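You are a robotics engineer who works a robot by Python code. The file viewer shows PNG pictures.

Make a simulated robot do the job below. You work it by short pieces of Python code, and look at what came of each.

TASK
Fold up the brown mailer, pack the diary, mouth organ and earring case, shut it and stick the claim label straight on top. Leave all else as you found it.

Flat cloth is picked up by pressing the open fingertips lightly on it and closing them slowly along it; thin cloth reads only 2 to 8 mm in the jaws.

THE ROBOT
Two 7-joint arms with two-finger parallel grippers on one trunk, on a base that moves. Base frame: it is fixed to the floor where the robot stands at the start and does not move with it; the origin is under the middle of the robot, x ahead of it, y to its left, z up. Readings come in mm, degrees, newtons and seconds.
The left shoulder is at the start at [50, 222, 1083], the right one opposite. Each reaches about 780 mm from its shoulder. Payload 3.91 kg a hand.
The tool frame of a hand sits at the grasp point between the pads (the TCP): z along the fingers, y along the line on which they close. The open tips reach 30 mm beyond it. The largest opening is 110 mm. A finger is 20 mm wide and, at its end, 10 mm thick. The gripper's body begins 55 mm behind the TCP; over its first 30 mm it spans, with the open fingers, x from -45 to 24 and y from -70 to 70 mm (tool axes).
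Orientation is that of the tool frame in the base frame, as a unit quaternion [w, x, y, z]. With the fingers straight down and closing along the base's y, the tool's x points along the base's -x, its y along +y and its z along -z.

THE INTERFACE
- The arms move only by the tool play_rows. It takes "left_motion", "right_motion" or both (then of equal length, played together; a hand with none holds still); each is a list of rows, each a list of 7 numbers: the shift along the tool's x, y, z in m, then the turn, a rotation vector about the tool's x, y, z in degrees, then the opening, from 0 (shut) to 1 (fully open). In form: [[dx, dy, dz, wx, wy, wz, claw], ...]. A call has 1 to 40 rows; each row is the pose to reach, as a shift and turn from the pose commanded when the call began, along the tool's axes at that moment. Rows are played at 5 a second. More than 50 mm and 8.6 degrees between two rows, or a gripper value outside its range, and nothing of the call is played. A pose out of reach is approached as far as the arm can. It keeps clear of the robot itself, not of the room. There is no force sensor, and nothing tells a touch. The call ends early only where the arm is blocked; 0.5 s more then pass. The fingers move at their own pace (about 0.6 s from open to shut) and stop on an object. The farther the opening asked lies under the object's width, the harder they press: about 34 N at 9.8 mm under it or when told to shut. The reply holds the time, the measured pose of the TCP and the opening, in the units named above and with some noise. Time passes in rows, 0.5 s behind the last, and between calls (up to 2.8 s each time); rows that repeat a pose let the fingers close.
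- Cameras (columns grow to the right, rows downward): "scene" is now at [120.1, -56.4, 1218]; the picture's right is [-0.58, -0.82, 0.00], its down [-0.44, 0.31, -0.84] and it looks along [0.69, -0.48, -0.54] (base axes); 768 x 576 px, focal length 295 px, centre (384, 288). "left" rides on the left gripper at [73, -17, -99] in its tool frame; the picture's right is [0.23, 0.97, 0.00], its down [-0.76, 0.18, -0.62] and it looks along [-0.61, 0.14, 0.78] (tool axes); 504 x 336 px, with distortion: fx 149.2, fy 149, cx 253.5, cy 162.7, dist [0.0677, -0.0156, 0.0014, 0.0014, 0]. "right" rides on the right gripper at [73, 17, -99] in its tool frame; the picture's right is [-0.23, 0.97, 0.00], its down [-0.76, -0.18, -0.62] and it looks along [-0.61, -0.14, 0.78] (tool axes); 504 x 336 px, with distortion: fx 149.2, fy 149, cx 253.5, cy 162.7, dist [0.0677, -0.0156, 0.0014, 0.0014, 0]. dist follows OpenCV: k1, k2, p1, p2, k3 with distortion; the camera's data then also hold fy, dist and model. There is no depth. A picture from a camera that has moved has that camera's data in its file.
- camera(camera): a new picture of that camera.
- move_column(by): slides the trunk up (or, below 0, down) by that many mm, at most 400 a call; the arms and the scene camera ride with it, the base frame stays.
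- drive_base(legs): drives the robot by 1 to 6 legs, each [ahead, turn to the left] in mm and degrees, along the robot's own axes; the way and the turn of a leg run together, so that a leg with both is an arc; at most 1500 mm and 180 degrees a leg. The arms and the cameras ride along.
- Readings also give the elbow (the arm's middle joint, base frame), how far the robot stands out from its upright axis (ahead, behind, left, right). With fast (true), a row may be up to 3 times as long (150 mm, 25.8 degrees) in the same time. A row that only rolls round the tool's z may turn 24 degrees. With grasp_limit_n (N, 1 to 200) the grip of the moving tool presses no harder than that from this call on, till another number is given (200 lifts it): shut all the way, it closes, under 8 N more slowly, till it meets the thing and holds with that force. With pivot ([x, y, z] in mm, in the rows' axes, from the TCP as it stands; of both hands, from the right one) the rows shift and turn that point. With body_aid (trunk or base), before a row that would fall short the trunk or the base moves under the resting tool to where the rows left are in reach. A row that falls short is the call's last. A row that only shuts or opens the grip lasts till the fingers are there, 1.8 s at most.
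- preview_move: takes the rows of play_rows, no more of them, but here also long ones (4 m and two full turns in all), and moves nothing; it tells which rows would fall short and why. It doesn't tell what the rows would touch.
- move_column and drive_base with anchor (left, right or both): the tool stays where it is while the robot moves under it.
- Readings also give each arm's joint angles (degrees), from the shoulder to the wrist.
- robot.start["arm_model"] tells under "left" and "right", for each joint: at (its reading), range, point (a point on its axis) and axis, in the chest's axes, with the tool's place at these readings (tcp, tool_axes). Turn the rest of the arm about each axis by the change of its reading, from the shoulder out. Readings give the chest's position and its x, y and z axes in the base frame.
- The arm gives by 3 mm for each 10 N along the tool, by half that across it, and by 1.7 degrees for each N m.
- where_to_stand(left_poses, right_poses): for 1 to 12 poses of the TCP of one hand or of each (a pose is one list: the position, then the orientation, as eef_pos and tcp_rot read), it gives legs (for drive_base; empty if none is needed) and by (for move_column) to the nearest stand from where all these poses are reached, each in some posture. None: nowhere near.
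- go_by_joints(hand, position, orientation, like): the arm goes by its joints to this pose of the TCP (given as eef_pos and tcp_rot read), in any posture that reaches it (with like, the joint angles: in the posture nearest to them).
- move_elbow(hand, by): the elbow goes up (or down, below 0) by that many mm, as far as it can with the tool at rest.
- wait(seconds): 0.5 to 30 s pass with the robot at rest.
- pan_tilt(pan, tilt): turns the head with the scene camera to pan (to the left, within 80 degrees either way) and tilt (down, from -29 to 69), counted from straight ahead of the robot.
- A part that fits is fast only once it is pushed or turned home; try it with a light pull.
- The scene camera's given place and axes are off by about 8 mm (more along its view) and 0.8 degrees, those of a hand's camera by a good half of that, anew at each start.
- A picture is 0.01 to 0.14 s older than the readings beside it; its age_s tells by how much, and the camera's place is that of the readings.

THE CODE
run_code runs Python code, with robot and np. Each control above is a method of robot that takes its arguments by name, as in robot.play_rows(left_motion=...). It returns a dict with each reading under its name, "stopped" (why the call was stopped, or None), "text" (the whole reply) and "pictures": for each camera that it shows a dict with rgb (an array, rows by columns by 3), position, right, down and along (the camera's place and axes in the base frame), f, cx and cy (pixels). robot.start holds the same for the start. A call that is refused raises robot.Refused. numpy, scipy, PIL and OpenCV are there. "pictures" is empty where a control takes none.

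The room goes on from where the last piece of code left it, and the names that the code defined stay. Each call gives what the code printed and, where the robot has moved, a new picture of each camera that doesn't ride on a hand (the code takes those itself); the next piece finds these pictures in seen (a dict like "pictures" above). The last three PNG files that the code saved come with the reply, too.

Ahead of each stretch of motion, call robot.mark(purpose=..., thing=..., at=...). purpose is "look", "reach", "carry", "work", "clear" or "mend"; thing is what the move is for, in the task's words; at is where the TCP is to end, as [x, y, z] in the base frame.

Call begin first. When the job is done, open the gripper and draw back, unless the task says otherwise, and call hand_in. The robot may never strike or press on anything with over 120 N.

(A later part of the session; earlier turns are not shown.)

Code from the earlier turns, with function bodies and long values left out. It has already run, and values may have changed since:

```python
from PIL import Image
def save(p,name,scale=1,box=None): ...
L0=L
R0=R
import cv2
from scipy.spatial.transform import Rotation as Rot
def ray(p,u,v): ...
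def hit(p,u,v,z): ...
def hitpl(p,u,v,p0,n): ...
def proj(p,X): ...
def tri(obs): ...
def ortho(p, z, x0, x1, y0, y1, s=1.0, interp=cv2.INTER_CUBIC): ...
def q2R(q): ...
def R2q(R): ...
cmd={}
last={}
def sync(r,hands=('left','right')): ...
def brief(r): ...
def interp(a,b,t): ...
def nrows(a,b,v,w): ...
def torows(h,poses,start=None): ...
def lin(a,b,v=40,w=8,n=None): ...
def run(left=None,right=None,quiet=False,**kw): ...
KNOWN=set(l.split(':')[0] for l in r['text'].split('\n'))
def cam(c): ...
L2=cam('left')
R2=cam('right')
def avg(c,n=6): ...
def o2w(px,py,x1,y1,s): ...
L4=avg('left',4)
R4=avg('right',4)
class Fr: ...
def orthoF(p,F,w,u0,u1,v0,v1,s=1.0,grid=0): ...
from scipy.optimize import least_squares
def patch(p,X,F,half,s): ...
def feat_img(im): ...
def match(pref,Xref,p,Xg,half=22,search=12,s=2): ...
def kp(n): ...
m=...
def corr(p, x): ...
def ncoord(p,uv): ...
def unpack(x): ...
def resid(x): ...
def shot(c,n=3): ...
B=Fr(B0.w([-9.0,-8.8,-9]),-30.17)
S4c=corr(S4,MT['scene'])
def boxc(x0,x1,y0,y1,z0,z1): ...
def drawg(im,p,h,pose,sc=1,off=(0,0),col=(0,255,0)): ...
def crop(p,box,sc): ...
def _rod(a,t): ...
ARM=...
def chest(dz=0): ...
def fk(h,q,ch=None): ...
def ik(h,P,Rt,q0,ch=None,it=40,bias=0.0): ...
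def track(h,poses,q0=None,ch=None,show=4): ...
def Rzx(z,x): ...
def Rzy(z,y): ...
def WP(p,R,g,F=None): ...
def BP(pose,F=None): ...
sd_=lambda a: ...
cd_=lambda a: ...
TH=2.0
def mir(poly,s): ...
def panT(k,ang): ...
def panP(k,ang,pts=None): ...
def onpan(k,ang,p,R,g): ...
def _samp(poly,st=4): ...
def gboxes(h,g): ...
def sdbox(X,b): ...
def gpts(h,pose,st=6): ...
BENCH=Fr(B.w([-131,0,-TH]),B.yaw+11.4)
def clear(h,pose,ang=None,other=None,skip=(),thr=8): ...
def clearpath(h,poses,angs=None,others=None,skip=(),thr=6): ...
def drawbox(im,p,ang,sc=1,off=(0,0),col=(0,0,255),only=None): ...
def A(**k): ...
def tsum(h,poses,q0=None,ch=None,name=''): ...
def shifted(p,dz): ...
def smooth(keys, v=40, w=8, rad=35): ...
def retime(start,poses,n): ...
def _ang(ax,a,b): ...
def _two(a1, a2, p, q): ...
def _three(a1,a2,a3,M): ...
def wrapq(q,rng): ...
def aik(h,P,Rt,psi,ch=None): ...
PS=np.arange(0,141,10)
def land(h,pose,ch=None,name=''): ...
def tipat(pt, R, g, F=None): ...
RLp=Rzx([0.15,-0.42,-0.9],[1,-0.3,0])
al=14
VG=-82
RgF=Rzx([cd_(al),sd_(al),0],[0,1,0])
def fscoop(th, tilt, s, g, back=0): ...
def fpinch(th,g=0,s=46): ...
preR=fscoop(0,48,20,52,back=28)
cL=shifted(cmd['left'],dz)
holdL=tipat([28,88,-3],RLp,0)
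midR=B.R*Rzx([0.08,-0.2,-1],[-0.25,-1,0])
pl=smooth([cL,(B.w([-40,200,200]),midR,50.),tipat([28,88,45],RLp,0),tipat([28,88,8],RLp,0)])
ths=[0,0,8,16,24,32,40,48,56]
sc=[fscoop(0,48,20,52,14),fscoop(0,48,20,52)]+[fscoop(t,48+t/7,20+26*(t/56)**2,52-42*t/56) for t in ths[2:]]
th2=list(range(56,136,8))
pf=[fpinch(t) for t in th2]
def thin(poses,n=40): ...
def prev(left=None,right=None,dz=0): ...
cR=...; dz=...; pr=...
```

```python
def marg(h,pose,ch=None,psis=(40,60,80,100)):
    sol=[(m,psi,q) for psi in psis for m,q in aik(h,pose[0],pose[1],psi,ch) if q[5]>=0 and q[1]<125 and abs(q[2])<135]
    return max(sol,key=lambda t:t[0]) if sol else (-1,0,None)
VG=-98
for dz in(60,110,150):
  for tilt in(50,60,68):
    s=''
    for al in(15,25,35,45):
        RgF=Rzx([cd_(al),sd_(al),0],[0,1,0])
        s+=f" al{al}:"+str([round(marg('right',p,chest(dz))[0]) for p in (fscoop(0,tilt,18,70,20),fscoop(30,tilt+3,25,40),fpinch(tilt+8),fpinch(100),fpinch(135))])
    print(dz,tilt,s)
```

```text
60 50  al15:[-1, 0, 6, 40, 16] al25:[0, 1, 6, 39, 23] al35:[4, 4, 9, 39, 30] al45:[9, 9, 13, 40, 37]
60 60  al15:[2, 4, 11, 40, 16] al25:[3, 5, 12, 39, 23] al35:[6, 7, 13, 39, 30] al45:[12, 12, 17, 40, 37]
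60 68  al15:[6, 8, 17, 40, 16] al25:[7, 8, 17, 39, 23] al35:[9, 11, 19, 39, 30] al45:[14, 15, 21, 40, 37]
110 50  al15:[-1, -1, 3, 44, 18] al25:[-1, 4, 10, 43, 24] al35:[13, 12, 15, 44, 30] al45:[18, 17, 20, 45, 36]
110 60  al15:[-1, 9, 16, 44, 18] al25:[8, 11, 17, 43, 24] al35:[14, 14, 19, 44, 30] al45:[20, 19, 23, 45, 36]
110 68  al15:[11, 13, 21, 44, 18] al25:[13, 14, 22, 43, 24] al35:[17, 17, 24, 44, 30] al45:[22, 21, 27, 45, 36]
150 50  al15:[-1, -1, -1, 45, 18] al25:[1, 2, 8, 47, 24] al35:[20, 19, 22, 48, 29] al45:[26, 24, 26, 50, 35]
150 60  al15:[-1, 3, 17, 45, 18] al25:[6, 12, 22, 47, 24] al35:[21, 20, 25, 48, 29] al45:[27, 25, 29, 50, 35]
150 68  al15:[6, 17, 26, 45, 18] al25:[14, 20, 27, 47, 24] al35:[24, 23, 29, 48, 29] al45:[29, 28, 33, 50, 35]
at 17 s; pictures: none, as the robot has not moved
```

```python
al=35; RgF=Rzx([cd_(al),sd_(al),0],[0,1,0]); T0=58
dz=120
def wristpose(W,R,g): return (B.w(W)+R.apply([0,0,190.]),R,float(g))
def wrist(p): return B.l(p[0]-p[1].apply([0,0,190.]))
def mkpaths(cR,cL):
    preR=fscoop(0,T0,17,74,back=12)
    via=wristpose([-190,-310,300],interp(cR,preR,0.6)[1],85)
    hi=(preR[0]+B.R.apply([-14,-10,25.]),preR[1],preR[2])
    pr=smooth([cR,via,hi,preR],rad=[60,20])
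    pl=smooth([cL,(B.w([-40,200,200]),midR,50.),tipat([28,88,45],RLp,0),tipat([28,88,8],RLp,0)],rad=[80,30])
    return pl,retime(cR,pr,len(pl))
pl,pr=mkpaths(shifted(cmd['right'],dz),shifted(cmd['left'],dz))
ths=[0,8,16,24,32,40,48,56,64]
sc=[fscoop(t,T0+t*6/64,17+29*(t/64)**2,74-64*t/64) for t in ths]
th2=list(range(64,130,8)); pf=[fpinch(t) for t in th2]
print(wrist(pr[-1]))
prev(right=pr+sc+pf,dz=dz); prev(left=pl+[holdL],right=pr+[pr[-1]],dz=dz)
clearpath('right',pr+sc,[A()]*len(pr)+[A(F=t) for t in ths],holdL)
clearpath('right',pf,[A(F=t) for t in th2],holdL,skip=('F',),thr=15)
```

```text
[-226.24 -214.44  158.63]
preview: right hand would fall short: row 18, 19, 20, 21, 22, 23, 24, 25, 26, 27, 28, 29, 30, 31, 32, 33, 34, 35, 36, 37, 38, 39, 40 (row 18: joint 1, 5 at its end (1 is at the shoulder); short by 9.0 mm and 2.0 degrees; another posture of the arm reaches the last pose; with body_aid the robot looks for a place from which the rows are in reach)
preview: right hand would fall short: row 18, 19, 20, 21, 22, 23 (row 18: joint 1, 5 at its end (1 is at the shoulder); short by 9.0 mm and 2.0 degrees; another posture of the arm reaches the last pose; with body_aid the robot looks for a place from which the rows are in reach)
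right clear: {('tip-', 'F'): (-0.5, 22), ('fin-', 'F'): (-0.5, 22)}
right clear: {('fin+', 'FR'): (10.5, 0), ('fin-', 'FR'): (10.5, 0), ('bulge', 'FR'): (10.0, 8)}
at 17 s; pictures: scene
```

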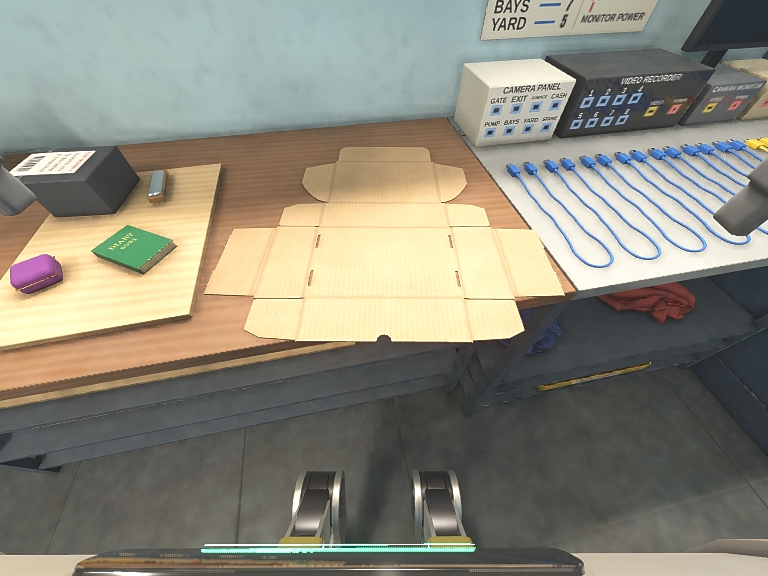

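```python
def prevs(left=None,right=None,dz=0):
    n=max(len(left or []),len(right or [])); a={}
    for h,P in(('left',left),('right',right)):
        if P: a[h+'_motion']=torows(h,[shifted(p,-dz) for p in thin(list(P)+[P[-1]]*(n-len(P)))])
    try: t=robot.preview_move(**a)['text']
    except robot.Refused as e: t='REFUSED '+str(e)
    import re
    return re.sub(r'(row \d+)(, \d+)+',lambda m:m.group(1)+'..'+m.group(2)[2:],t).replace('with body_aid the robot looks for a place from which the rows are in reach','').replace('(1 is at the shoulder)','')
cR=shifted(cmd['right'],dz); preR=fscoop(0,T0,17,74,back=12); hi=(preR[0]+B.R.apply([-14,-10,25.]),preR[1],preR[2])
for W in([-190,-310,250],[-150,-310,260],[-120,-300,280],[-190,-250,260],[-130,-230,280],[-170,-360,240]):
  for f in(0.2,0.5):
    pr=smooth([cR,wristpose(W,interp(cR,preR,f)[1],85),hi,preR],rad=[60,20])
    print(W,f,len(pr),prevs(right=pr+sc+pf,dz=dz)[:150])
```

```text
[-190, -310, 250] 0.2 18 right hand would fall short: row 15..36 (row 15: joint 1, 5 at its end ; short by 18.0 mm and 8.0 degrees; another posture of the arm reaches the last
[-190, -310, 250] 0.5 14 right hand would fall short: row 11..32 (row 11: joint 1, 5 at its end ; short by 6.0 mm and 2.0 degrees; another posture of the arm reaches the last 
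[-150, -310, 260] 0.2 18 right hand would fall short: row 15..36 (row 15: joint 1, 5 at its end ; short by 15.0 mm and 6.0 degrees; another posture of the arm reaches the last
[-150, -310, 260] 0.5 14 right hand would fall short: row 11..32 (row 11: joint 1 at its end ; short by 7.0 mm and 2.0 degrees; another posture of the arm reaches the last pos
[-120, -300, 280] 0.2 17 right hand would fall short: row 14..35 (row 14: joint 1, 5 at its end ; short by 9.0 mm and 4.0 degrees; another posture of the arm reaches the last 
[-120, -300, 280] 0.5 14 right hand would fall short: row 12..32 (row 12: joint 1, 5 at its end ; short by 23.0 mm and 7.0 degrees; another posture of the arm reaches the last
[-190, -250, 260] 0.2 18 right hand would fall short: row 14..36 (row 14: joint 1, 5 at its end ; short by 6.0 mm and 4.0 degrees; another posture of the arm reaches the last 
[-190, -250, 260] 0.5 15 right hand would fall short: row 12..33 (row 12: joint 1, 5 at its end ; short by 12.0 mm and 8.0 degrees; another posture of the arm reaches the last
[-130, -230, 280] 0.2 17 right hand would fall short: row 14..35 (row 14: joint 1, 5 at its end ; short by 11.0 mm and 8.0 degrees; another posture of the arm reaches the last
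[-130, -230, 280] 0.5 15 right hand would fall short: row 12..33 (row 12: joint 1, 5 at its end ; short by 9.0 mm and 4.0 degrees; another posture of the arm reaches the last 
[-170, -360, 240] 0.2 18 every row is in reach
[-170, -360, 240] 0.5 15 every row is in reach
at 17 s; pictures: scene
```

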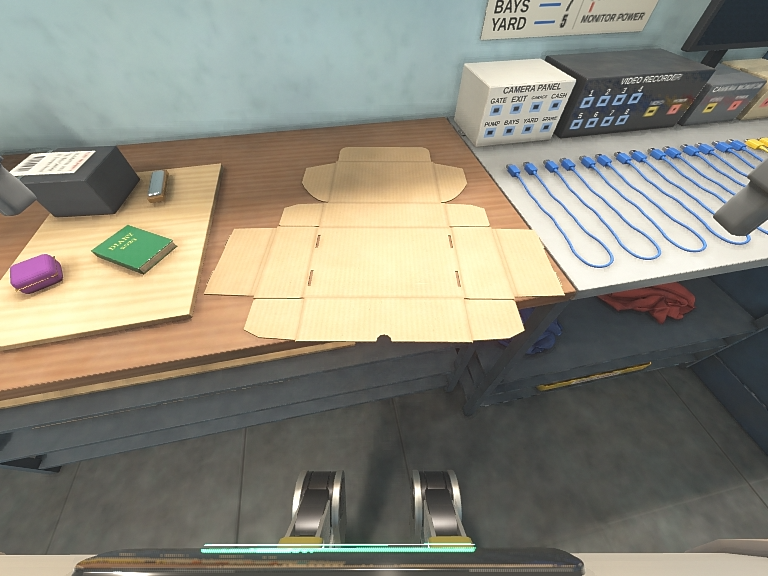

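```python
def mkpaths(cR,cL):
    pr=smooth([cR,wristpose([-175,-375,245],interp(cR,preR,0.45)[1],85),hi,preR],rad=[60,20])
    pl=smooth([cL,(B.w([-40,200,200]),midR,50.),tipat([28,88,45],RLp,0),tipat([28,88,8],RLp,0)],rad=[80,30])
    return pl,retime(cR,pr,len(pl))
pl,pr=mkpaths(shifted(cmd['right'],120),shifted(cmd['left'],120))
t=prevs(pl,pr+sc+pf,dz=120); print(t); clearpath('right',pr,A(),pl,thr=12)
if t.startswith('every'):
    robot.mark(purpose='reach',thing='brown mailer: base and front wall',at=preR[0].tolist())
    r=robot.move_column(by=120); sync(r)
    pl,pr=mkpaths(cmd['right'],cmd['left'])
    t=prevs(pl,pr+sc+pf); print(t)
    if t.startswith('every'):
        r=run(pl,pr)
def look(ang=None,box=(170,110,600,420),sc=3,hands=True,only=None,names=('scene','left','right'),n=3):
    global PS_,PL_,PR_
    out={}
    if 'scene' in names:
        PS_=out['scene']=shot('scene',n); a=crop(PS_,box,sc)
        if ang is not None: drawbox(a,PS_,ang,sc,box[:2],only=only)
        Image.fromarray(a).save('s.png')
    ims=[]
    for h in('left','right'):
        if h in names:
            p=out[h]=shot(h,n); a=crop(p,(0,0,504,252),3)
            if ang is not None: drawbox(a,p,ang,3,only=only)
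            ims.append(a)
    if ims: Image.fromarray(np.vstack(ims)).save('h.png')
    return out
V1=look(A())
```

```text
every row is in reach
right clear: {('tip-', 'F'): (9.7, 21), ('fin-', 'F'): (11.4, 21)}
every row is in reach
MSG ["left joints allow a turn about the tool's z of: [200.0, -140.0]", "right joints allow a turn about the tool's z of: [80.0, -160.0]"]
left [508.3, -553.0, 862.4] err [ 1.96 -0.29  0.37] rot err [-0.15  0.09 -0.  ] open 0.0 q [82.6, 33.0, -112.3, 86.8, -84.9, 38.2, 35.4] elb [484.8, -212.5, 1161.8]
right [257.5, -645.0, 848.7] err [-0.69  1.73  1.06] rot err [0.01 0.12 0.31] open 74.9 q [-19.1, 24.5, -13.0, 128.0, -139.3, 61.5, -78.6] elb [-150.1, -667.5, 938.3]
t 23.8 stopped None chest [37.1, -382.0, 1203.9]
at 24 s; pictures: scene, s.png, h.png
```

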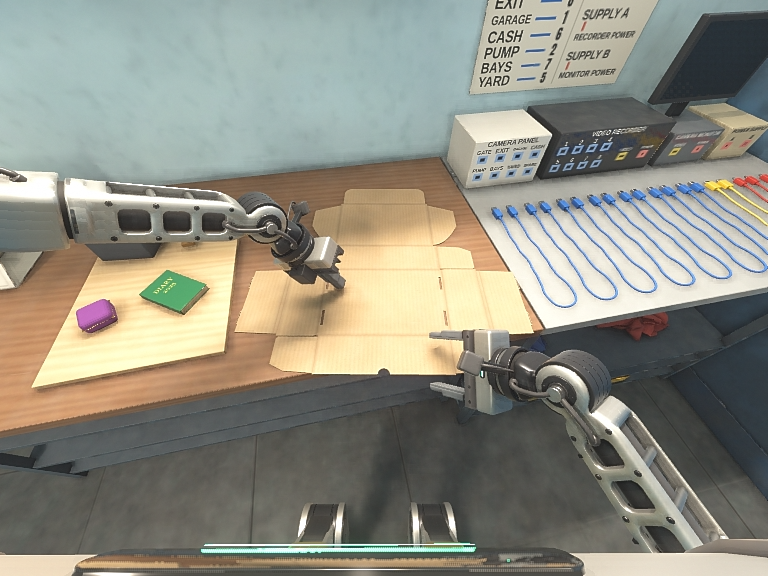

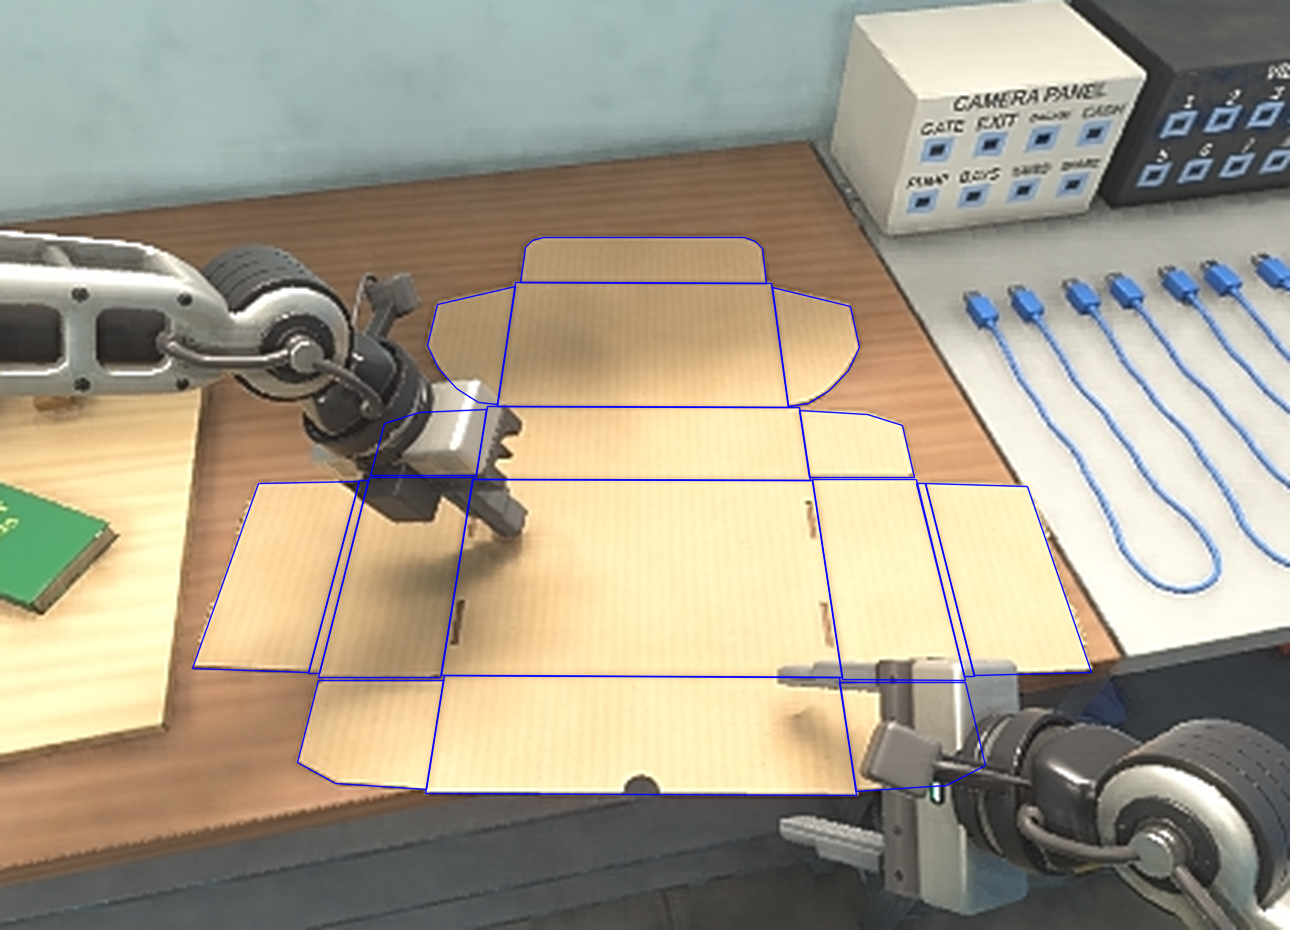

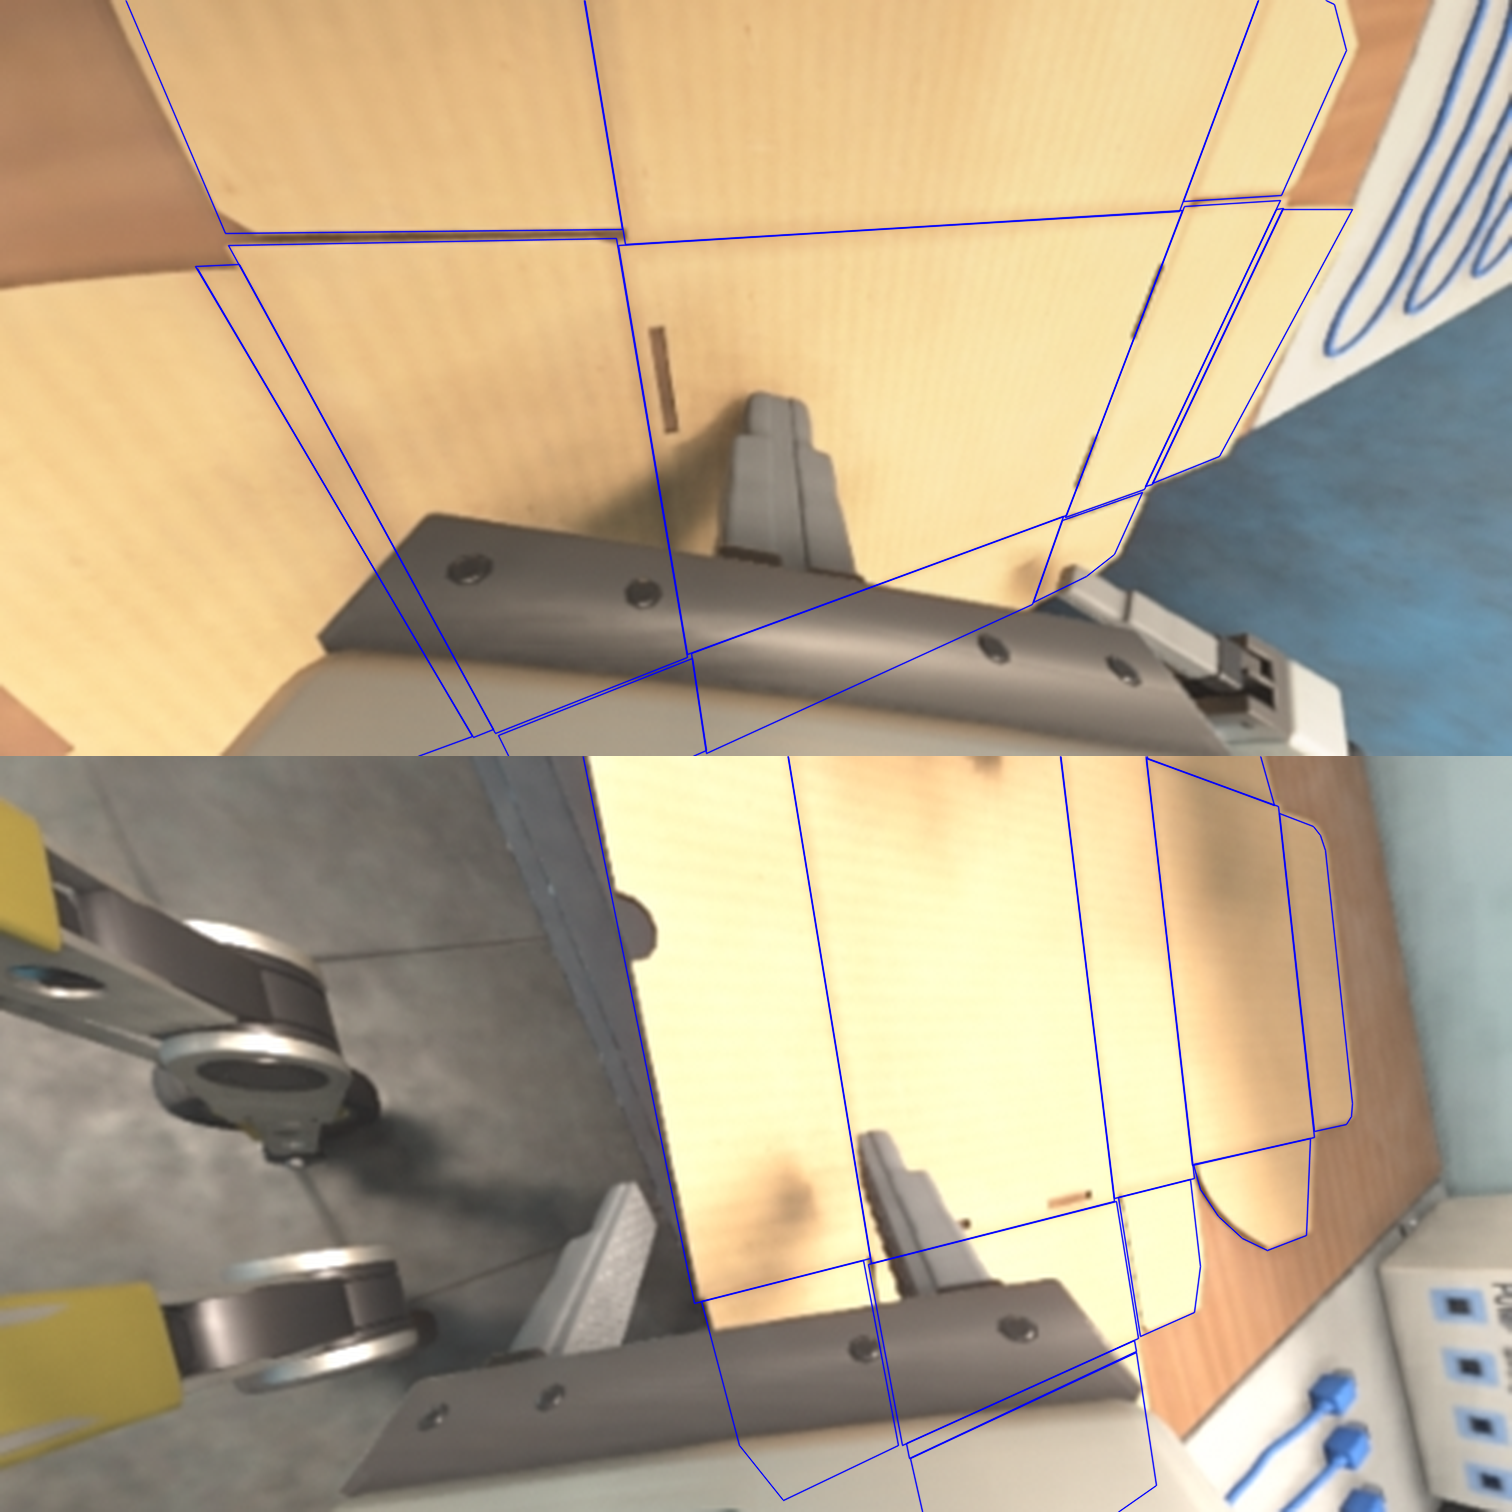

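```python
def meas(n=3):
    rs=[robot.camera(camera='left') for i in range(n)]
    last.update({k:v for k,v in rs[-1].items() if k not in('pictures','text')})
    return {h:(np.mean([x[h+'_eef_pos'] for x in rs],0),Rot.from_quat([q2R(x[h+'_tcp_rot']).as_quat() for x in rs]).mean(),float(np.mean([x[h+'_opening'] for x in rs]))) for h in('left','right')}
def resync(*hands):
    m=meas()
    for h in hands: 
        print('resync',h,B.R.inv().apply(m[h][0]-cmd[h][0])); cmd[h]=(m[h][0],m[h][1],cmd[h][2])
def brief(r):
    for h in('left','right'):
        R=q2R(r[h+'_tcp_rot']); e=B.R.inv().apply(np.array(r[h+'_eef_pos'])-cmd[h][0])
        print(h,'B',B.l(r[h+'_eef_pos']).round(1),'err',e.round(1),'rot',B.R.inv().apply(np.degrees((R*cmd[h][1].inv()).as_rotvec())).round(1),'open',r[h+'_opening'],'q',np.round(r[h+'_joint angles']).astype(int).tolist())
    print('t',r['time_s'],'stopped',r['stopped'],'chest',r['chest position'])
KNOWN|={"left joints allow a turn about the tool's z of","right joints allow a turn about the tool's z of"}
resync('left','right')
robot.mark(purpose='work',thing='brown mailer: hold the base down',at=holdL[0].tolist())
r=run(lin(cmd['left'],holdL,n=3),lin(cmd['right'],sc[0],n=3))
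m=meas(); print(B.R.inv().apply(m['left'][0]-cmd['left'][0]), 'lowest',B.l(gpts('left',m['left'])['tip+'])[:,2].min(),B.l(gpts('left',m['left'])['tip-'])[:,2].min())
```

```text
Traceback (most recent call last):
  File "code24", line 16, in <module>
    resync('left','right')
    ~~~~~~^^^^^^^^^^^^^^^^
  File "code24", line 7, in resync
    m=meas()
  File "code24", line 5, in meas
    return {h:(np.mean([x[h+'_eef_pos'] for x in rs],0),Rot.from_quat([q2R(x[h+'_tcp_rot']).as_quat() for x in rs]).mean(),float(np.mean([x[h+'_opening'] for x in rs]))) for h in('left','right')}
                        ~^^^^^^^^^^^^^^
KeyError: 'left_eef_pos'
at 24 s; pictures: none, as the robot has not moved
```

```python
def camR(p): return Rot.from_matrix(np.stack([p['right'],p['down'],p['along']],1))
CT={}
for h,samples in(('left',[(L0,[340.9,10.5,1106.7],[0,0,1,0]),(L2,[290.5,300.0,1092.8],[0,0,1,0]),(L4,[438.3,-267.9,1091.6],[0,0.258,0.966,0]),(V1['left']['raw'],last['left_eef_pos'],last['left_tcp_rot'])]),
                 ('right',[(R0,[270,-299.4,1092.4],[0,0.001,1,0]),(R2,[270,-299.5,1092.4],[0,0.001,1,0]),(R4,[121.5,-777.2,1092.0],[0,.259,.966,0]),(V1['right']['raw'],last['right_eef_pos'],last['right_tcp_rot'])])):
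    ts=[q2R(q).inv().apply(np.array(p['position'])-P) for p,P,q in samples]; Rs=[q2R(q).inv()*camR(p) for p,P,q in samples]
    print(h,np.array(ts),[np.degrees((x*Rs[0].inv()).magnitude()).round(2) for x in Rs])
    CT[h]=(np.mean(ts[:3],0),Rot.from_quat([x.as_quat() for x in Rs[:3]]).mean())
def hpose(h,p):
    p=p.get('raw',p); R=camR(p)*CT[h][1].inv(); return (np.array(p['position'])-R.apply(CT[h][0]),R,float(last[h+'_opening']))
def meas(n=2):
    return {h:hpose(h,avg(h,n)) for h in('left','right')}
resync('left','right')
robot.mark(purpose='work',thing='brown mailer: hold the base down',at=holdL[0].tolist())
r=run(lin(cmd['left'],holdL,n=3),lin(cmd['right'],sc[0],n=3))
def low(h,m): return min(B.l(X)[:,2].min() for X in gpts(h,m).values())
m=meas(); print(B.R.inv().apply(m['left'][0]-cmd['left'][0]), 'lowest',low('left',m['left']))
```

```text
left [[ 72.6  -17.4  -99.1 ]
 [ 73.6  -17.5  -97.9 ]
 [ 73.62 -15.01 -98.6 ]
 [ 72.14 -16.16 -98.42]] [np.float64(0.0), np.float64(0.08), np.float64(0.13), np.float64(0.12)]
right [[ 73.14  18.05 -98.6 ]
 [ 73.14  18.15 -98.6 ]
 [ 72.65  19.   -99.2 ]
 [ 73.87  18.09 -97.73]] [np.float64(0.0), np.float64(0.01), np.float64(0.16), np.float64(0.23)]
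resync left [0.55 0.34 0.28]
resync right [-1.39  2.23  0.66]
left B [ 25.5 100.7  32.4] err [2.  0.1 2.4] rot [ 0.3  0.  -0.2] open 0.0 q [82, 32, -113, 86, -86, 38, 35]
right B [-131.5 -106.1   26.6] err [ 0.3 -0.7 -0. ] rot [-0.3  0.2 -0.1] open 74.9 q [-16, 24, -13, 126, -138, 62, -79]
t 24.9 stopped None chest [36.7, -381.6, 1204.0]
[ 1.6  -0.01  3.76] lowest 0.7491248717133203
at 25 s; pictures: scene
```

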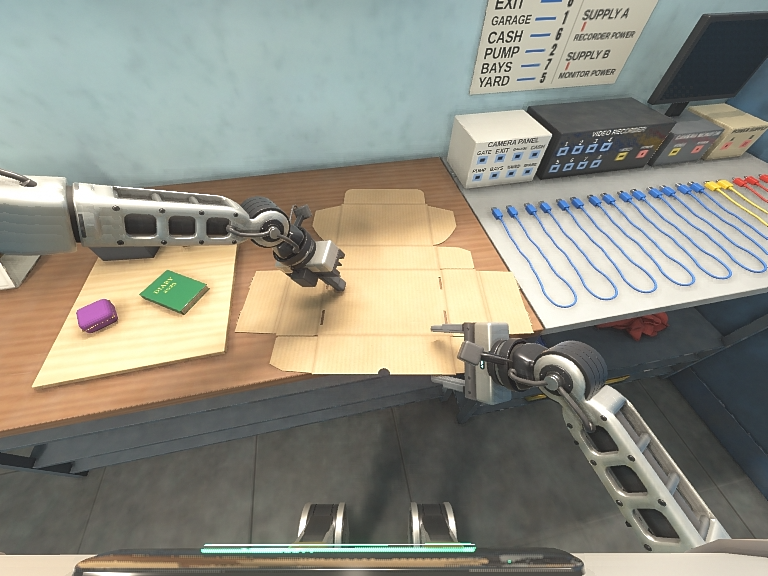

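```python
sc=[fscoop(t,T0+t*6/64,17+29*(t/64)**2,74-66*t/64) for t in ths[1:]]
ov=[fscoop(t,t,46,8) for t in (72,80,88,96,104,112,119,125)]
bk=[fpinch(t,g) for t,g in((119,16),(112,26),(105,36),(98,44),(92,50))]
robot.mark(purpose='work',thing='brown mailer: front wall',at=bk[-1][0].tolist())
r=run(right=sc+ov+bk)
V=look(A(F=90),only=['base','F','FL','FR'])
```

```text
left B [ 26.1 100.4  33.4] err [ 2.6 -0.1  3.4] rot [ 0.2 -0.3 -0. ] open 0.0 q [82, 32, -113, 86, -86, 38, 35]
right B [-78.4 -91.1  61.6] err [ 1.4 -2.3  0.2] rot [-0.1 -0.4  0.1] open 50.0 q [23, 34, -33, 107, -111, 84, -49]
t 29.6 stopped None chest [36.9, -381.8, 1204.9]
at 30 s; pictures: scene, s.png, h.png
```

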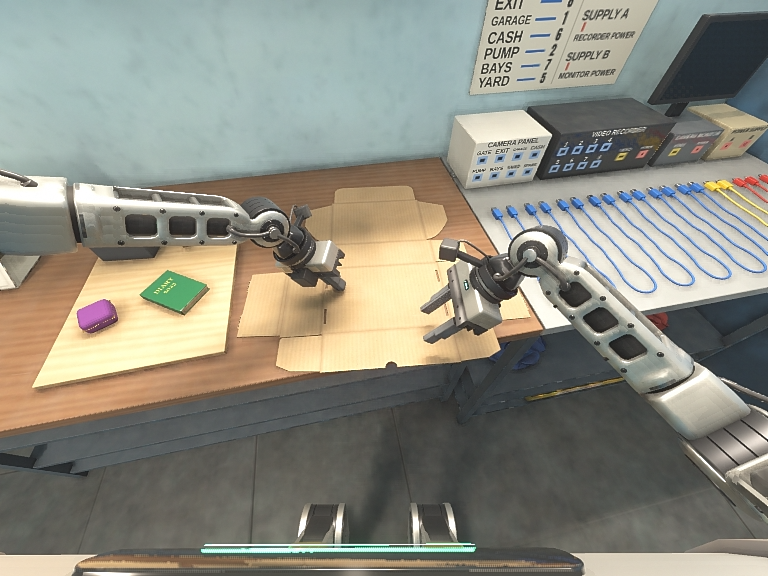

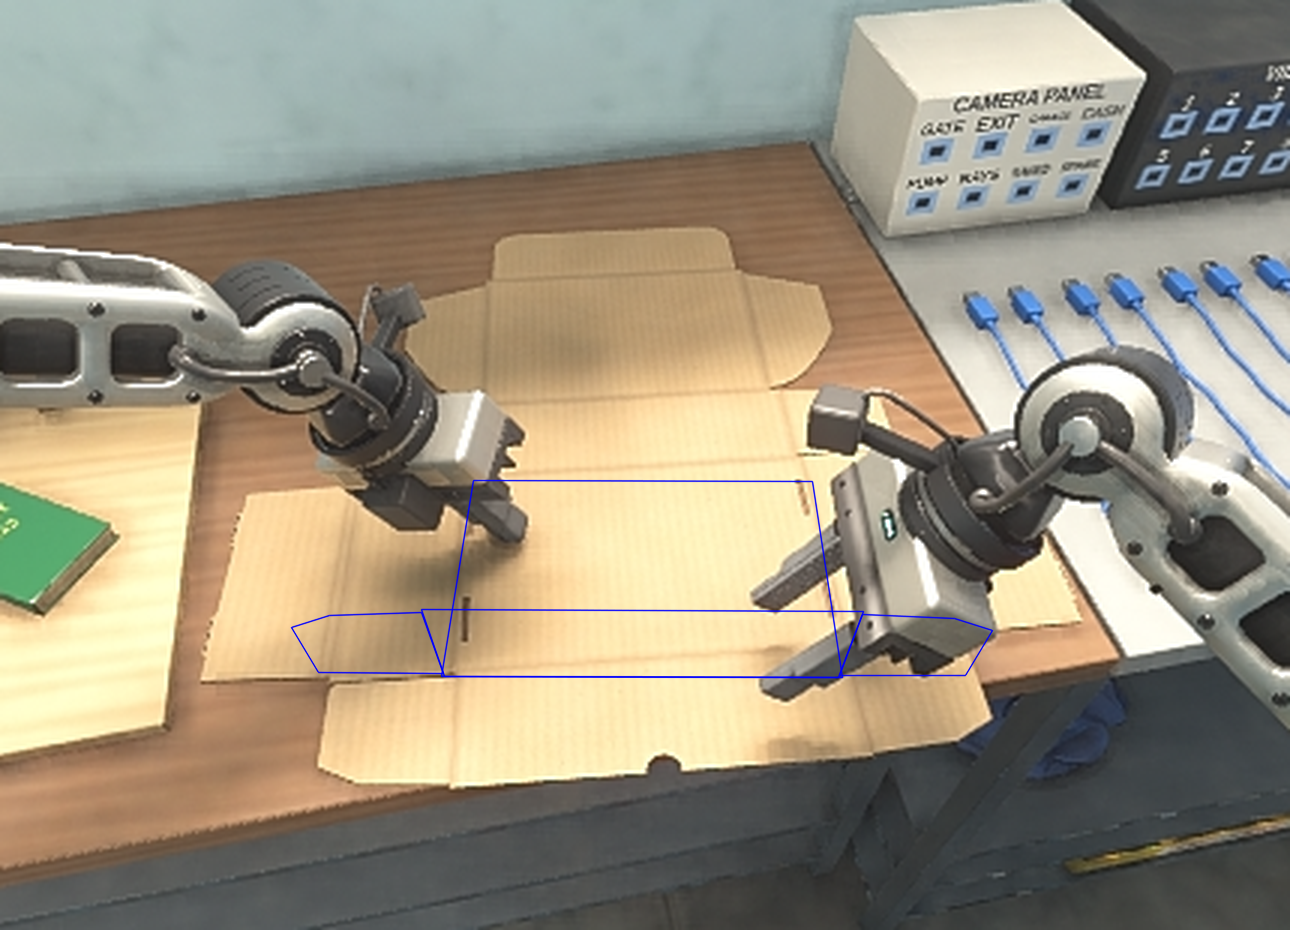

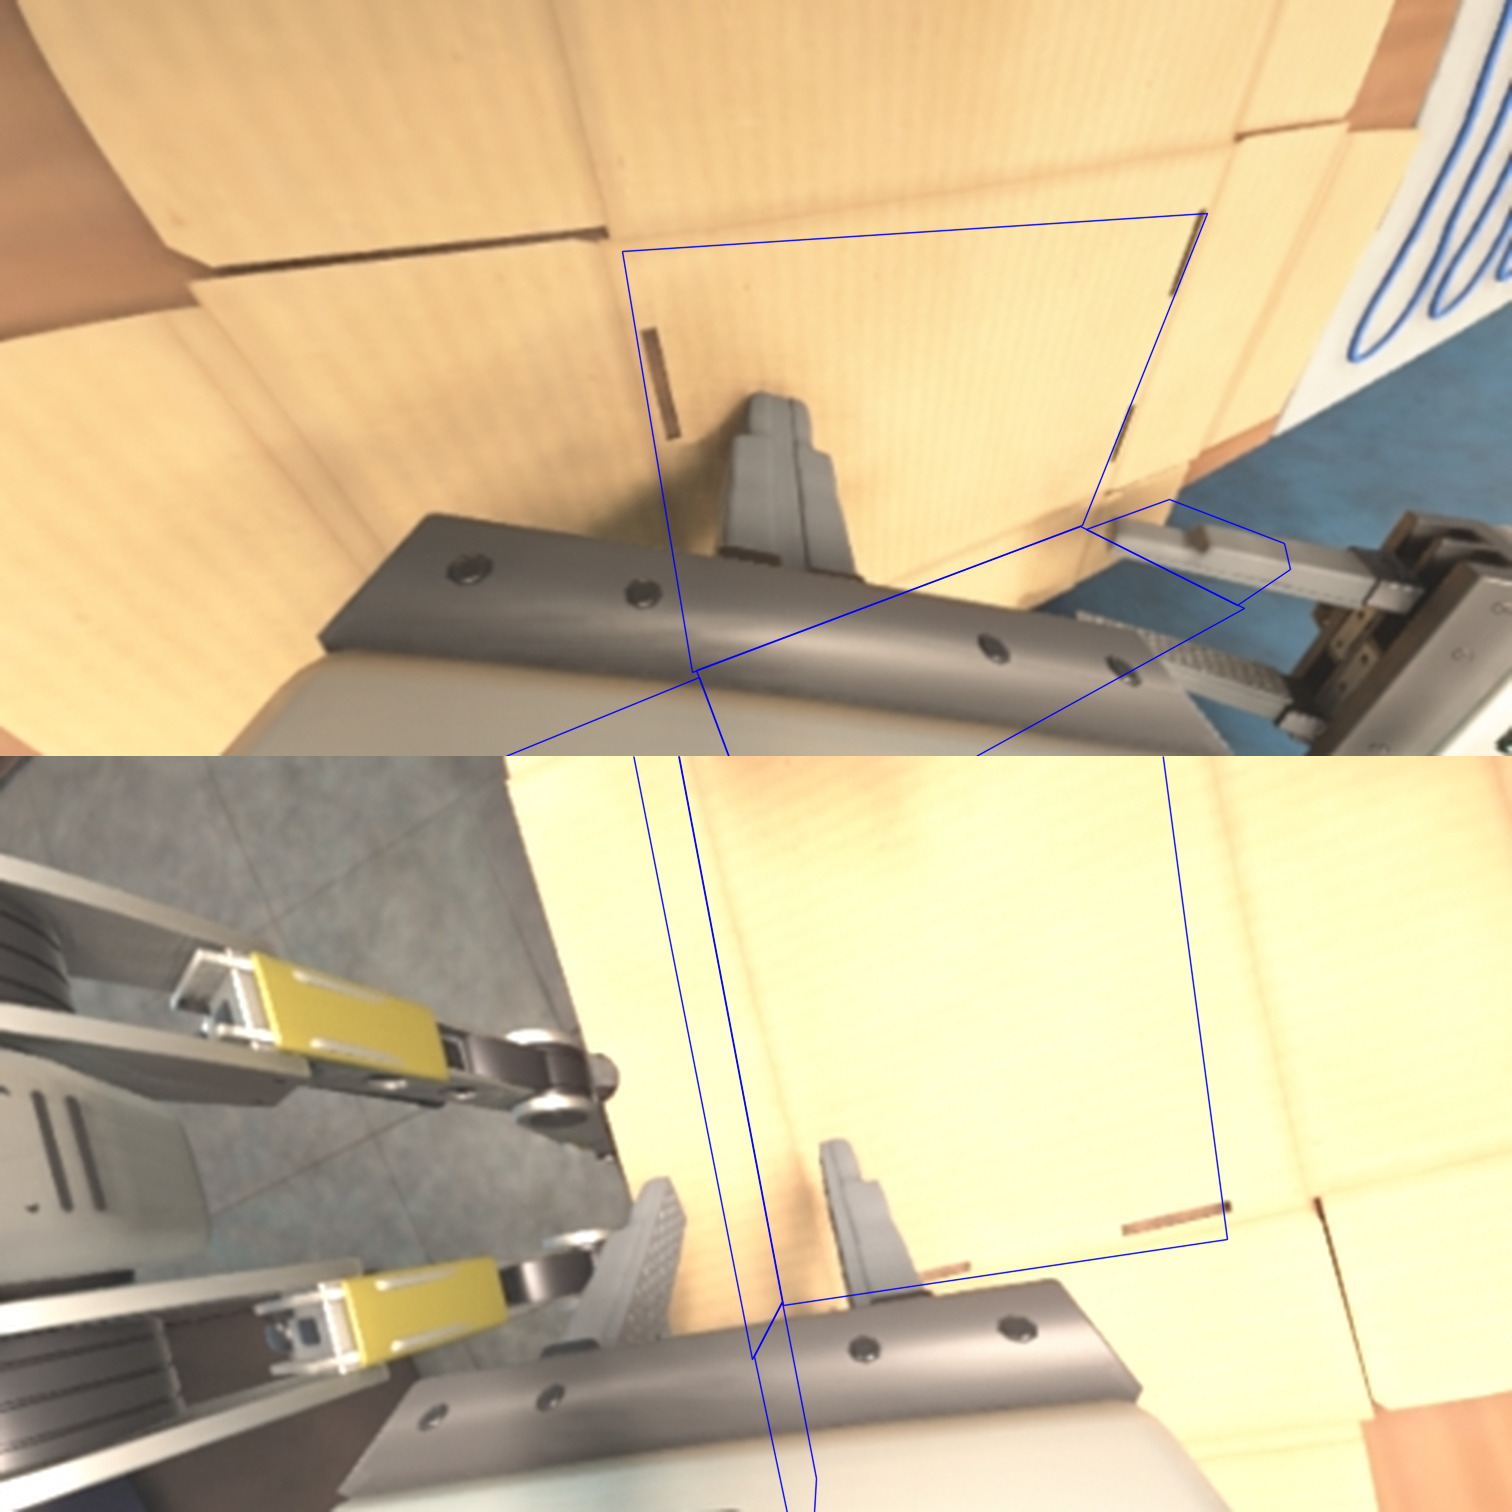

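```python
BREF=B
def pmatch(p,F,uv,half=20,search=14,s=2):
    u,v=uv
    a=feat_img(orthoF(S4c,BREF,0,u-half-15,u+half+15,v-half-15,v+half+15,s))[15*s:-15*s,15*s:-15*s]
    hh=half+search+15
    b=feat_img(orthoF(p,F,0,u-hh,u+hh,v-hh,v+hh,s))[15*s:-15*s,15*s:-15*s]
    m=cv2.matchTemplate(b,a,cv2.TM_CCOEFF_NORMED); i,j=np.unravel_index(m.argmax(),m.shape)
    if i in(0,m.shape[0]-1) or j in(0,m.shape[1]-1): return None,0
    di=0.5*(m[i-1,j]-m[i+1,j])/(m[i-1,j]-2*m[i,j]+m[i+1,j]); dj=0.5*(m[i,j-1]-m[i,j+1])/(m[i,j-1]-2*m[i,j]+m[i,j+1])
    return np.array([u-(i+di-search*s)/s,v-(j+dj-search*s)/s]),m[i,j]
SLOT=[(42,119),(-44,119),(42,-119),(-44,-119)]
SIDE=[(-77,279),(75,279),(-77,-279),(75,-279)]
BACK=[(137,198),(137,-198),(283,180),(283,-180),(378,104),(378,-104),(156,128),(156,-128)]
def refit(ps,F,feats,thr=0.8,it=2,quiet=False):
    for k in range(it):
        a=[];b=[]
        for p in ps:
            for f in feats:
                q,sc_=pmatch(p,F,f)
                if sc_>thr: a.append(f);b.append(q)
        a=np.array(a,float);b=np.array(b)
        if len(a)<2: print('too few',a,b); return F
        f=lambda x:(a@np.array([[cd_(x[2]),sd_(x[2])],[-sd_(x[2]),cd_(x[2])]])+x[:2]-b).ravel()
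        x=least_squares(f,np.zeros(3),loss='soft_l1').x
        F=Fr(F.w([x[0],x[1],0]),F.yaw+x[2])
    if not quiet: print('fit n',len(a),'res',np.abs(f(x)).max().round(1),np.sqrt((f(x)**2).mean()).round(2),'vs ref',BREF.l(F.o).round(1),round(F.yaw-BREF.yaw,2))
    return F
B=refit([V['scene']],Fr(BREF.w([7,-2,0]),BREF.yaw+4.5),SLOT+SIDE+BACK)
a=crop(V['scene'],(230,170,560,390),4); drawbox(a,V['scene'],A(),4,(230,170)); Image.fromarray(a).save('s.png')
ims=[]
for h in('left','right'):
    a=crop(V[h],(0,0,504,252),3); drawbox(a,V[h],A(),3); ims.append(a)
Image.fromarray(np.vstack(ims)).save('h.png')
for v in(-200,-160,-120,-100,-50,0,120): print(v,'overhang of front edge',-BENCH.l(B.w([-157.5,v,0]))[0].round(1))
```

```text
fit n 8 res 3.4 0.91 vs ref [12.4  0.3  0. ] 4.6
-200 overhang of front edge 39.4
-160 overhang of front edge 34.7
-120 overhang of front edge 30.0
-100 overhang of front edge 27.6
-50 overhang of front edge 21.7
0 overhang of front edge 15.8
120 overhang of front edge 1.5
at 30 s; pictures: s.png, h.png
```

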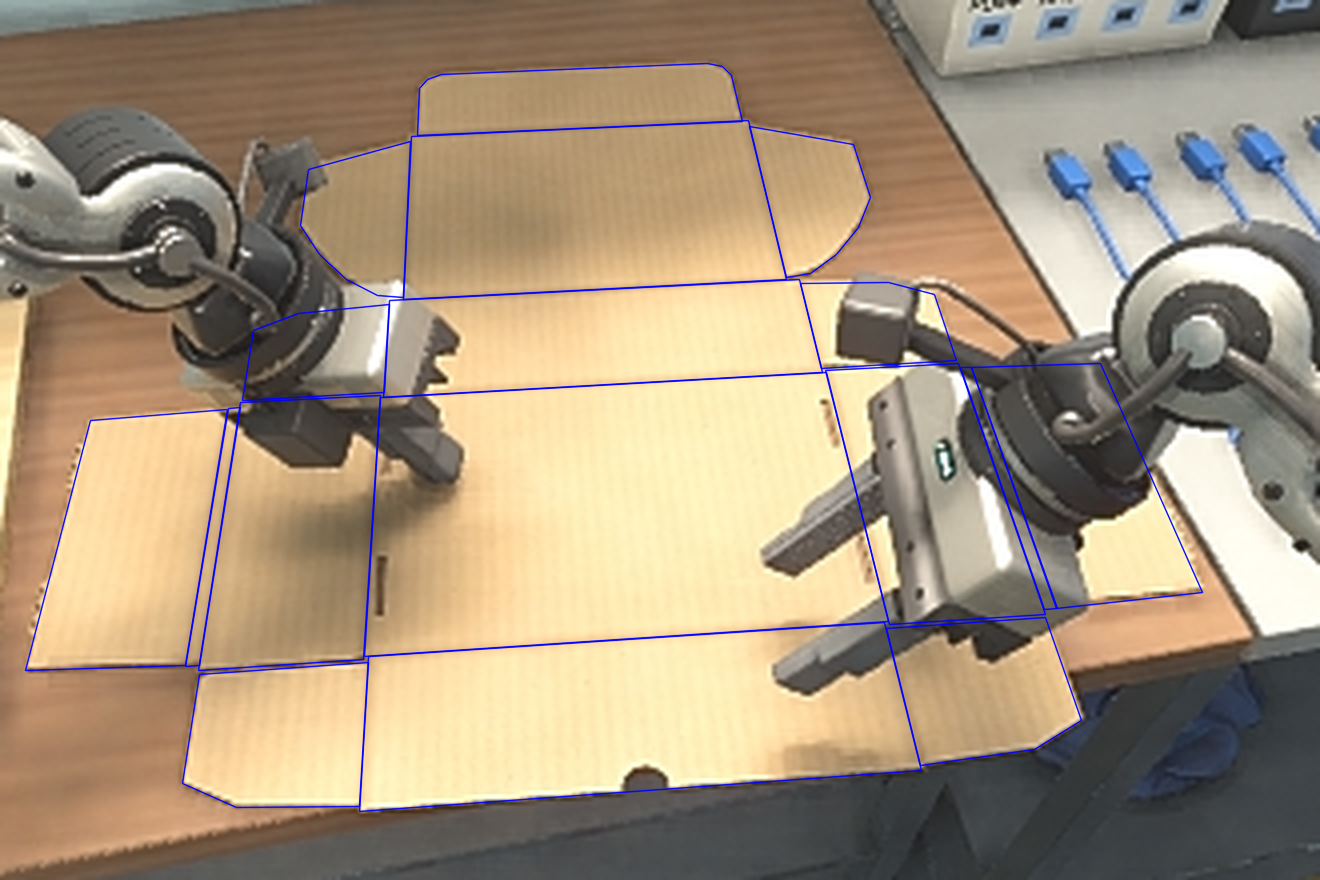

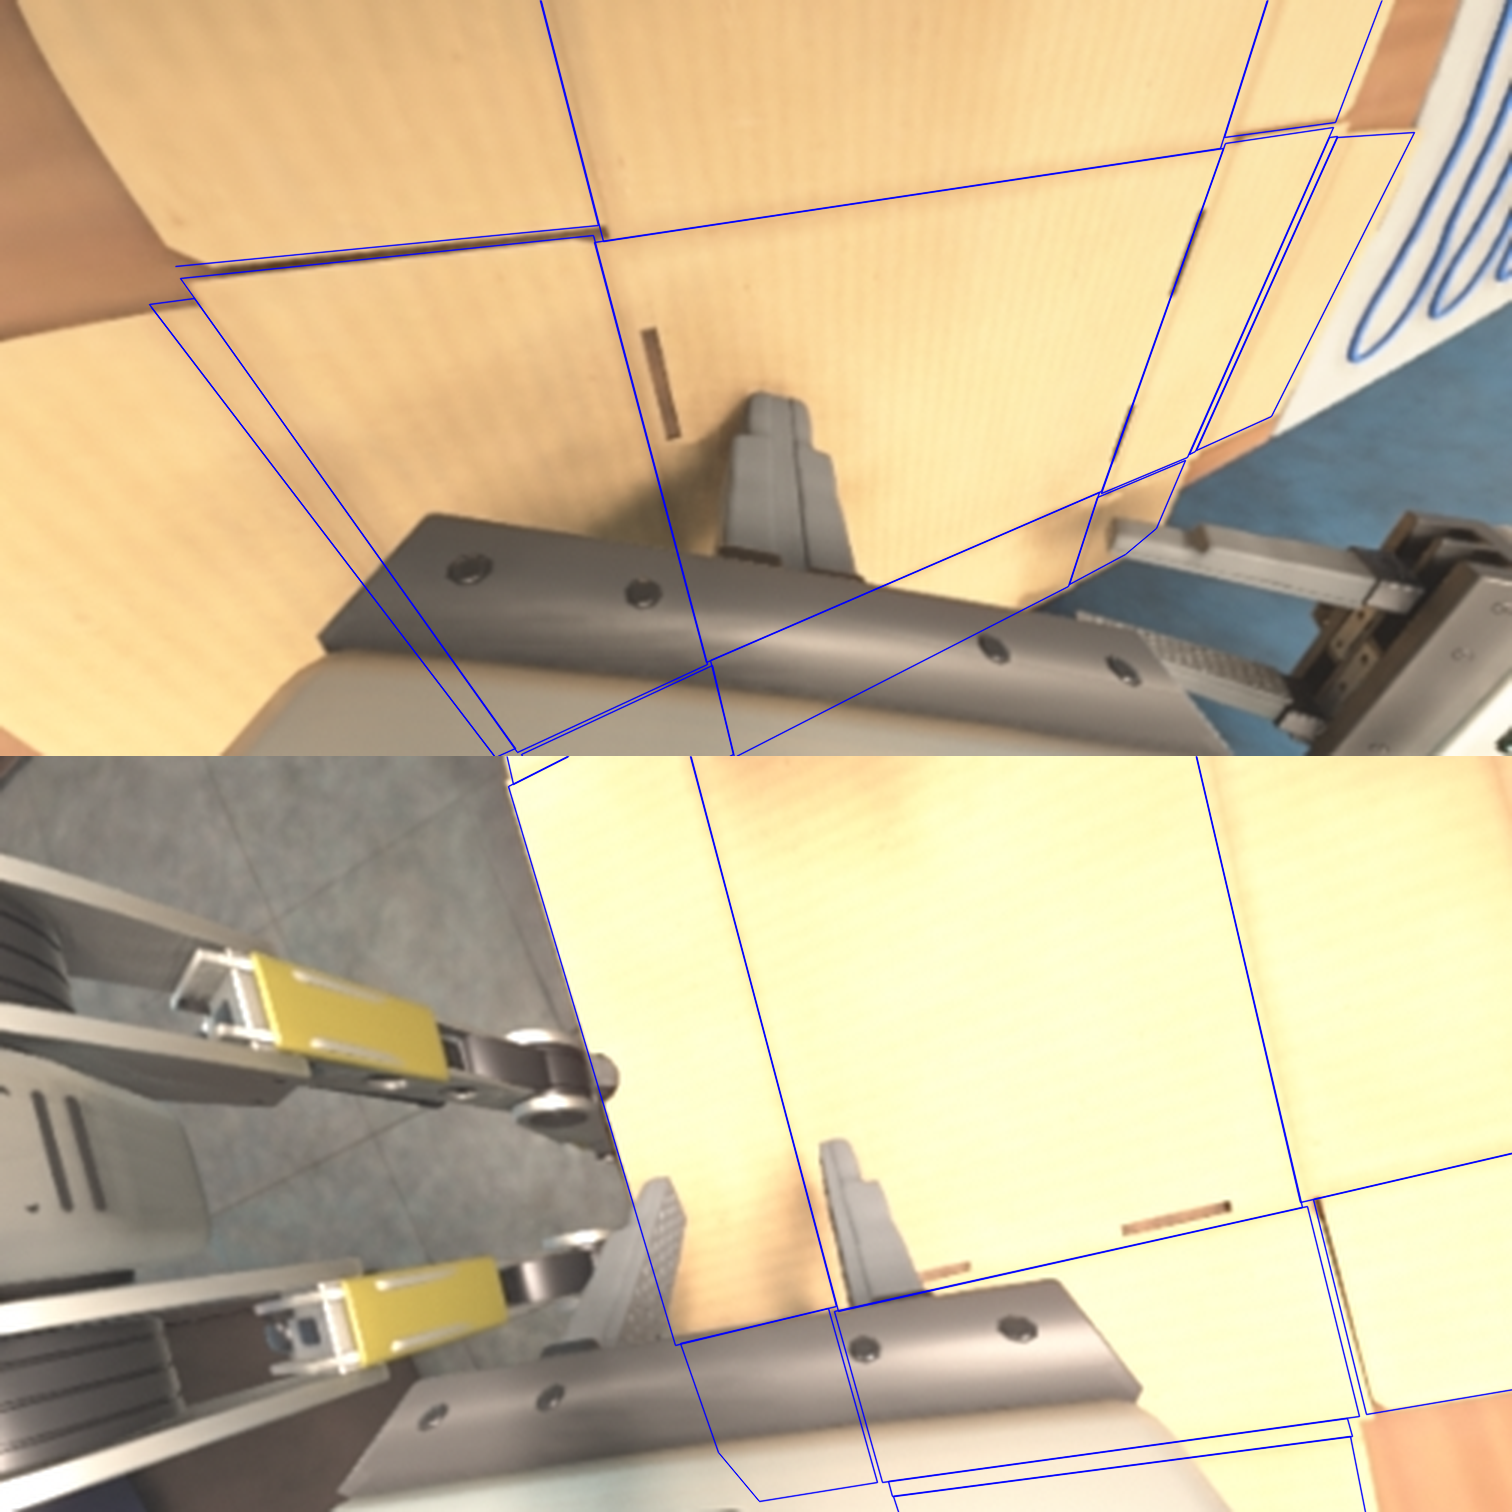

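```python
BNOW=B
B=Fr(BREF.w([-12,0,0]),BREF.yaw)
VG=-100
for T0 in(30,40,45,50):
    s=''
    for al in(35,45,55):
        RgF=Rzx([cd_(al),sd_(al),0],[0,1,0])
        s+=f" al{al}:"+str([round(marg('right',p,chest())[0]) for p in (fscoop(0,T0,40,56,30),fscoop(0,T0,40,56),fscoop(25,T0,40,56),fpinch(T0+8),fpinch(100),fpinch(135))])
    print(T0,s)
for v in(-160,-100,0): print(v,'overhang of front edge',-BENCH.l(B.w([-157.5,v,0]))[0].round(1))
B=BNOW
```

```text
30  al35:[19, 22, 16, 16, 42, 32] al45:[23, 26, 20, 20, 43, 38] al55:[28, 31, 25, 26, 46, 43]
40  al35:[17, 20, 14, 14, 42, 32] al45:[21, 24, 19, 19, 43, 38] al55:[27, 30, 25, 24, 46, 43]
45  al35:[16, 15, 14, 14, 42, 32] al45:[21, 24, 19, 19, 43, 38] al55:[26, 30, 25, 24, 46, 43]
50  al35:[14, 18, 15, 15, 42, 32] al45:[21, 24, 19, 19, 43, 38] al55:[27, 31, 25, 25, 46, 43]
-160 overhang of front edge 69.4
-100 overhang of front edge 57.5
0 overhang of front edge 37.7
at 30 s; pictures: none, as the robot has not moved
```

```python
BT=Fr(BREF.w([-12,0,0]),BREF.yaw)
RLv=Rzx([0,0,-1],[1,0,0])
def Lhold(w,F,u=0,v=35): return WP([u,v,30+w],RLv,110,F)
c=cmd['left']
pl=smooth([c,(c[0]+[0,0,22],c[1],10.),Lhold(22,BNOW),Lhold(4,BNOW)],rad=[15,15],v=30,w=6)+[Lhold(-2.5,BNOW)]
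drag=lin(Lhold(-2.5,BNOW),Lhold(-2.5,BT),n=5)+[Lhold(-7,BT)]
B=BT; al=45; RgF=Rzx([cd_(al),sd_(al),0],[0,1,0]); T0=32; VG=-100
preR=fscoop(0,T0,36,44,back=46)
c=cmd['right']; mid=interp(c,preR,0.6); mid=(B.w([-205,-115,55]),mid[1],44.)
pr=smooth([c,mid,preR],rad=25)
ths=[0,6,12,18,24,30]
sc=[fscoop(t,T0,36,44) for t in ths]
th2=[36,44,52,60,68,76,84,92,100,108,116,122]
ov=[fscoop(t,t,36,max(8,44-12*(i+1))) for i,t in enumerate(th2)]
pr=retime(c,pr,len(pl)+2)
print(len(pl),len(pr),prevs(pl+drag,pr+sc+ov))
clearpath('right',pr+lin(preR,sc[0],n=3)+sc+ov,[A()]*(len(pr)+3)+[A(F=t) for t in ths+th2],drag[-1],thr=10)
clearpath('left',[drag[-1]],A(F=130),thr=12)
B=BNOW; clearpath('right',pr,A(),pl,thr=10)
```

```text
8 10 every row is in reach
right clear: {('tip-', 'F'): (-0.0, 30), ('fin-', 'F'): (-0.2, 12), ('fin-', 'FR'): (6.4, 13), ('bulge', 'FR'): (5.9, 12), ('tip+', 'F'): (6.0, 30), ('fin+', 'F'): (6.0, 30), ('fin+', 'FR'): (9.4, 30)}
left clear: {('tip+', 'bench'): (-5.0, 0), ('tip-', 'bench'): (-5.0, 0), ('tip+', 'base'): (-5.5, 0), ('tip-', 'base'): (-5.5, 0)}
right clear: {}
at 30 s; pictures: scene
```

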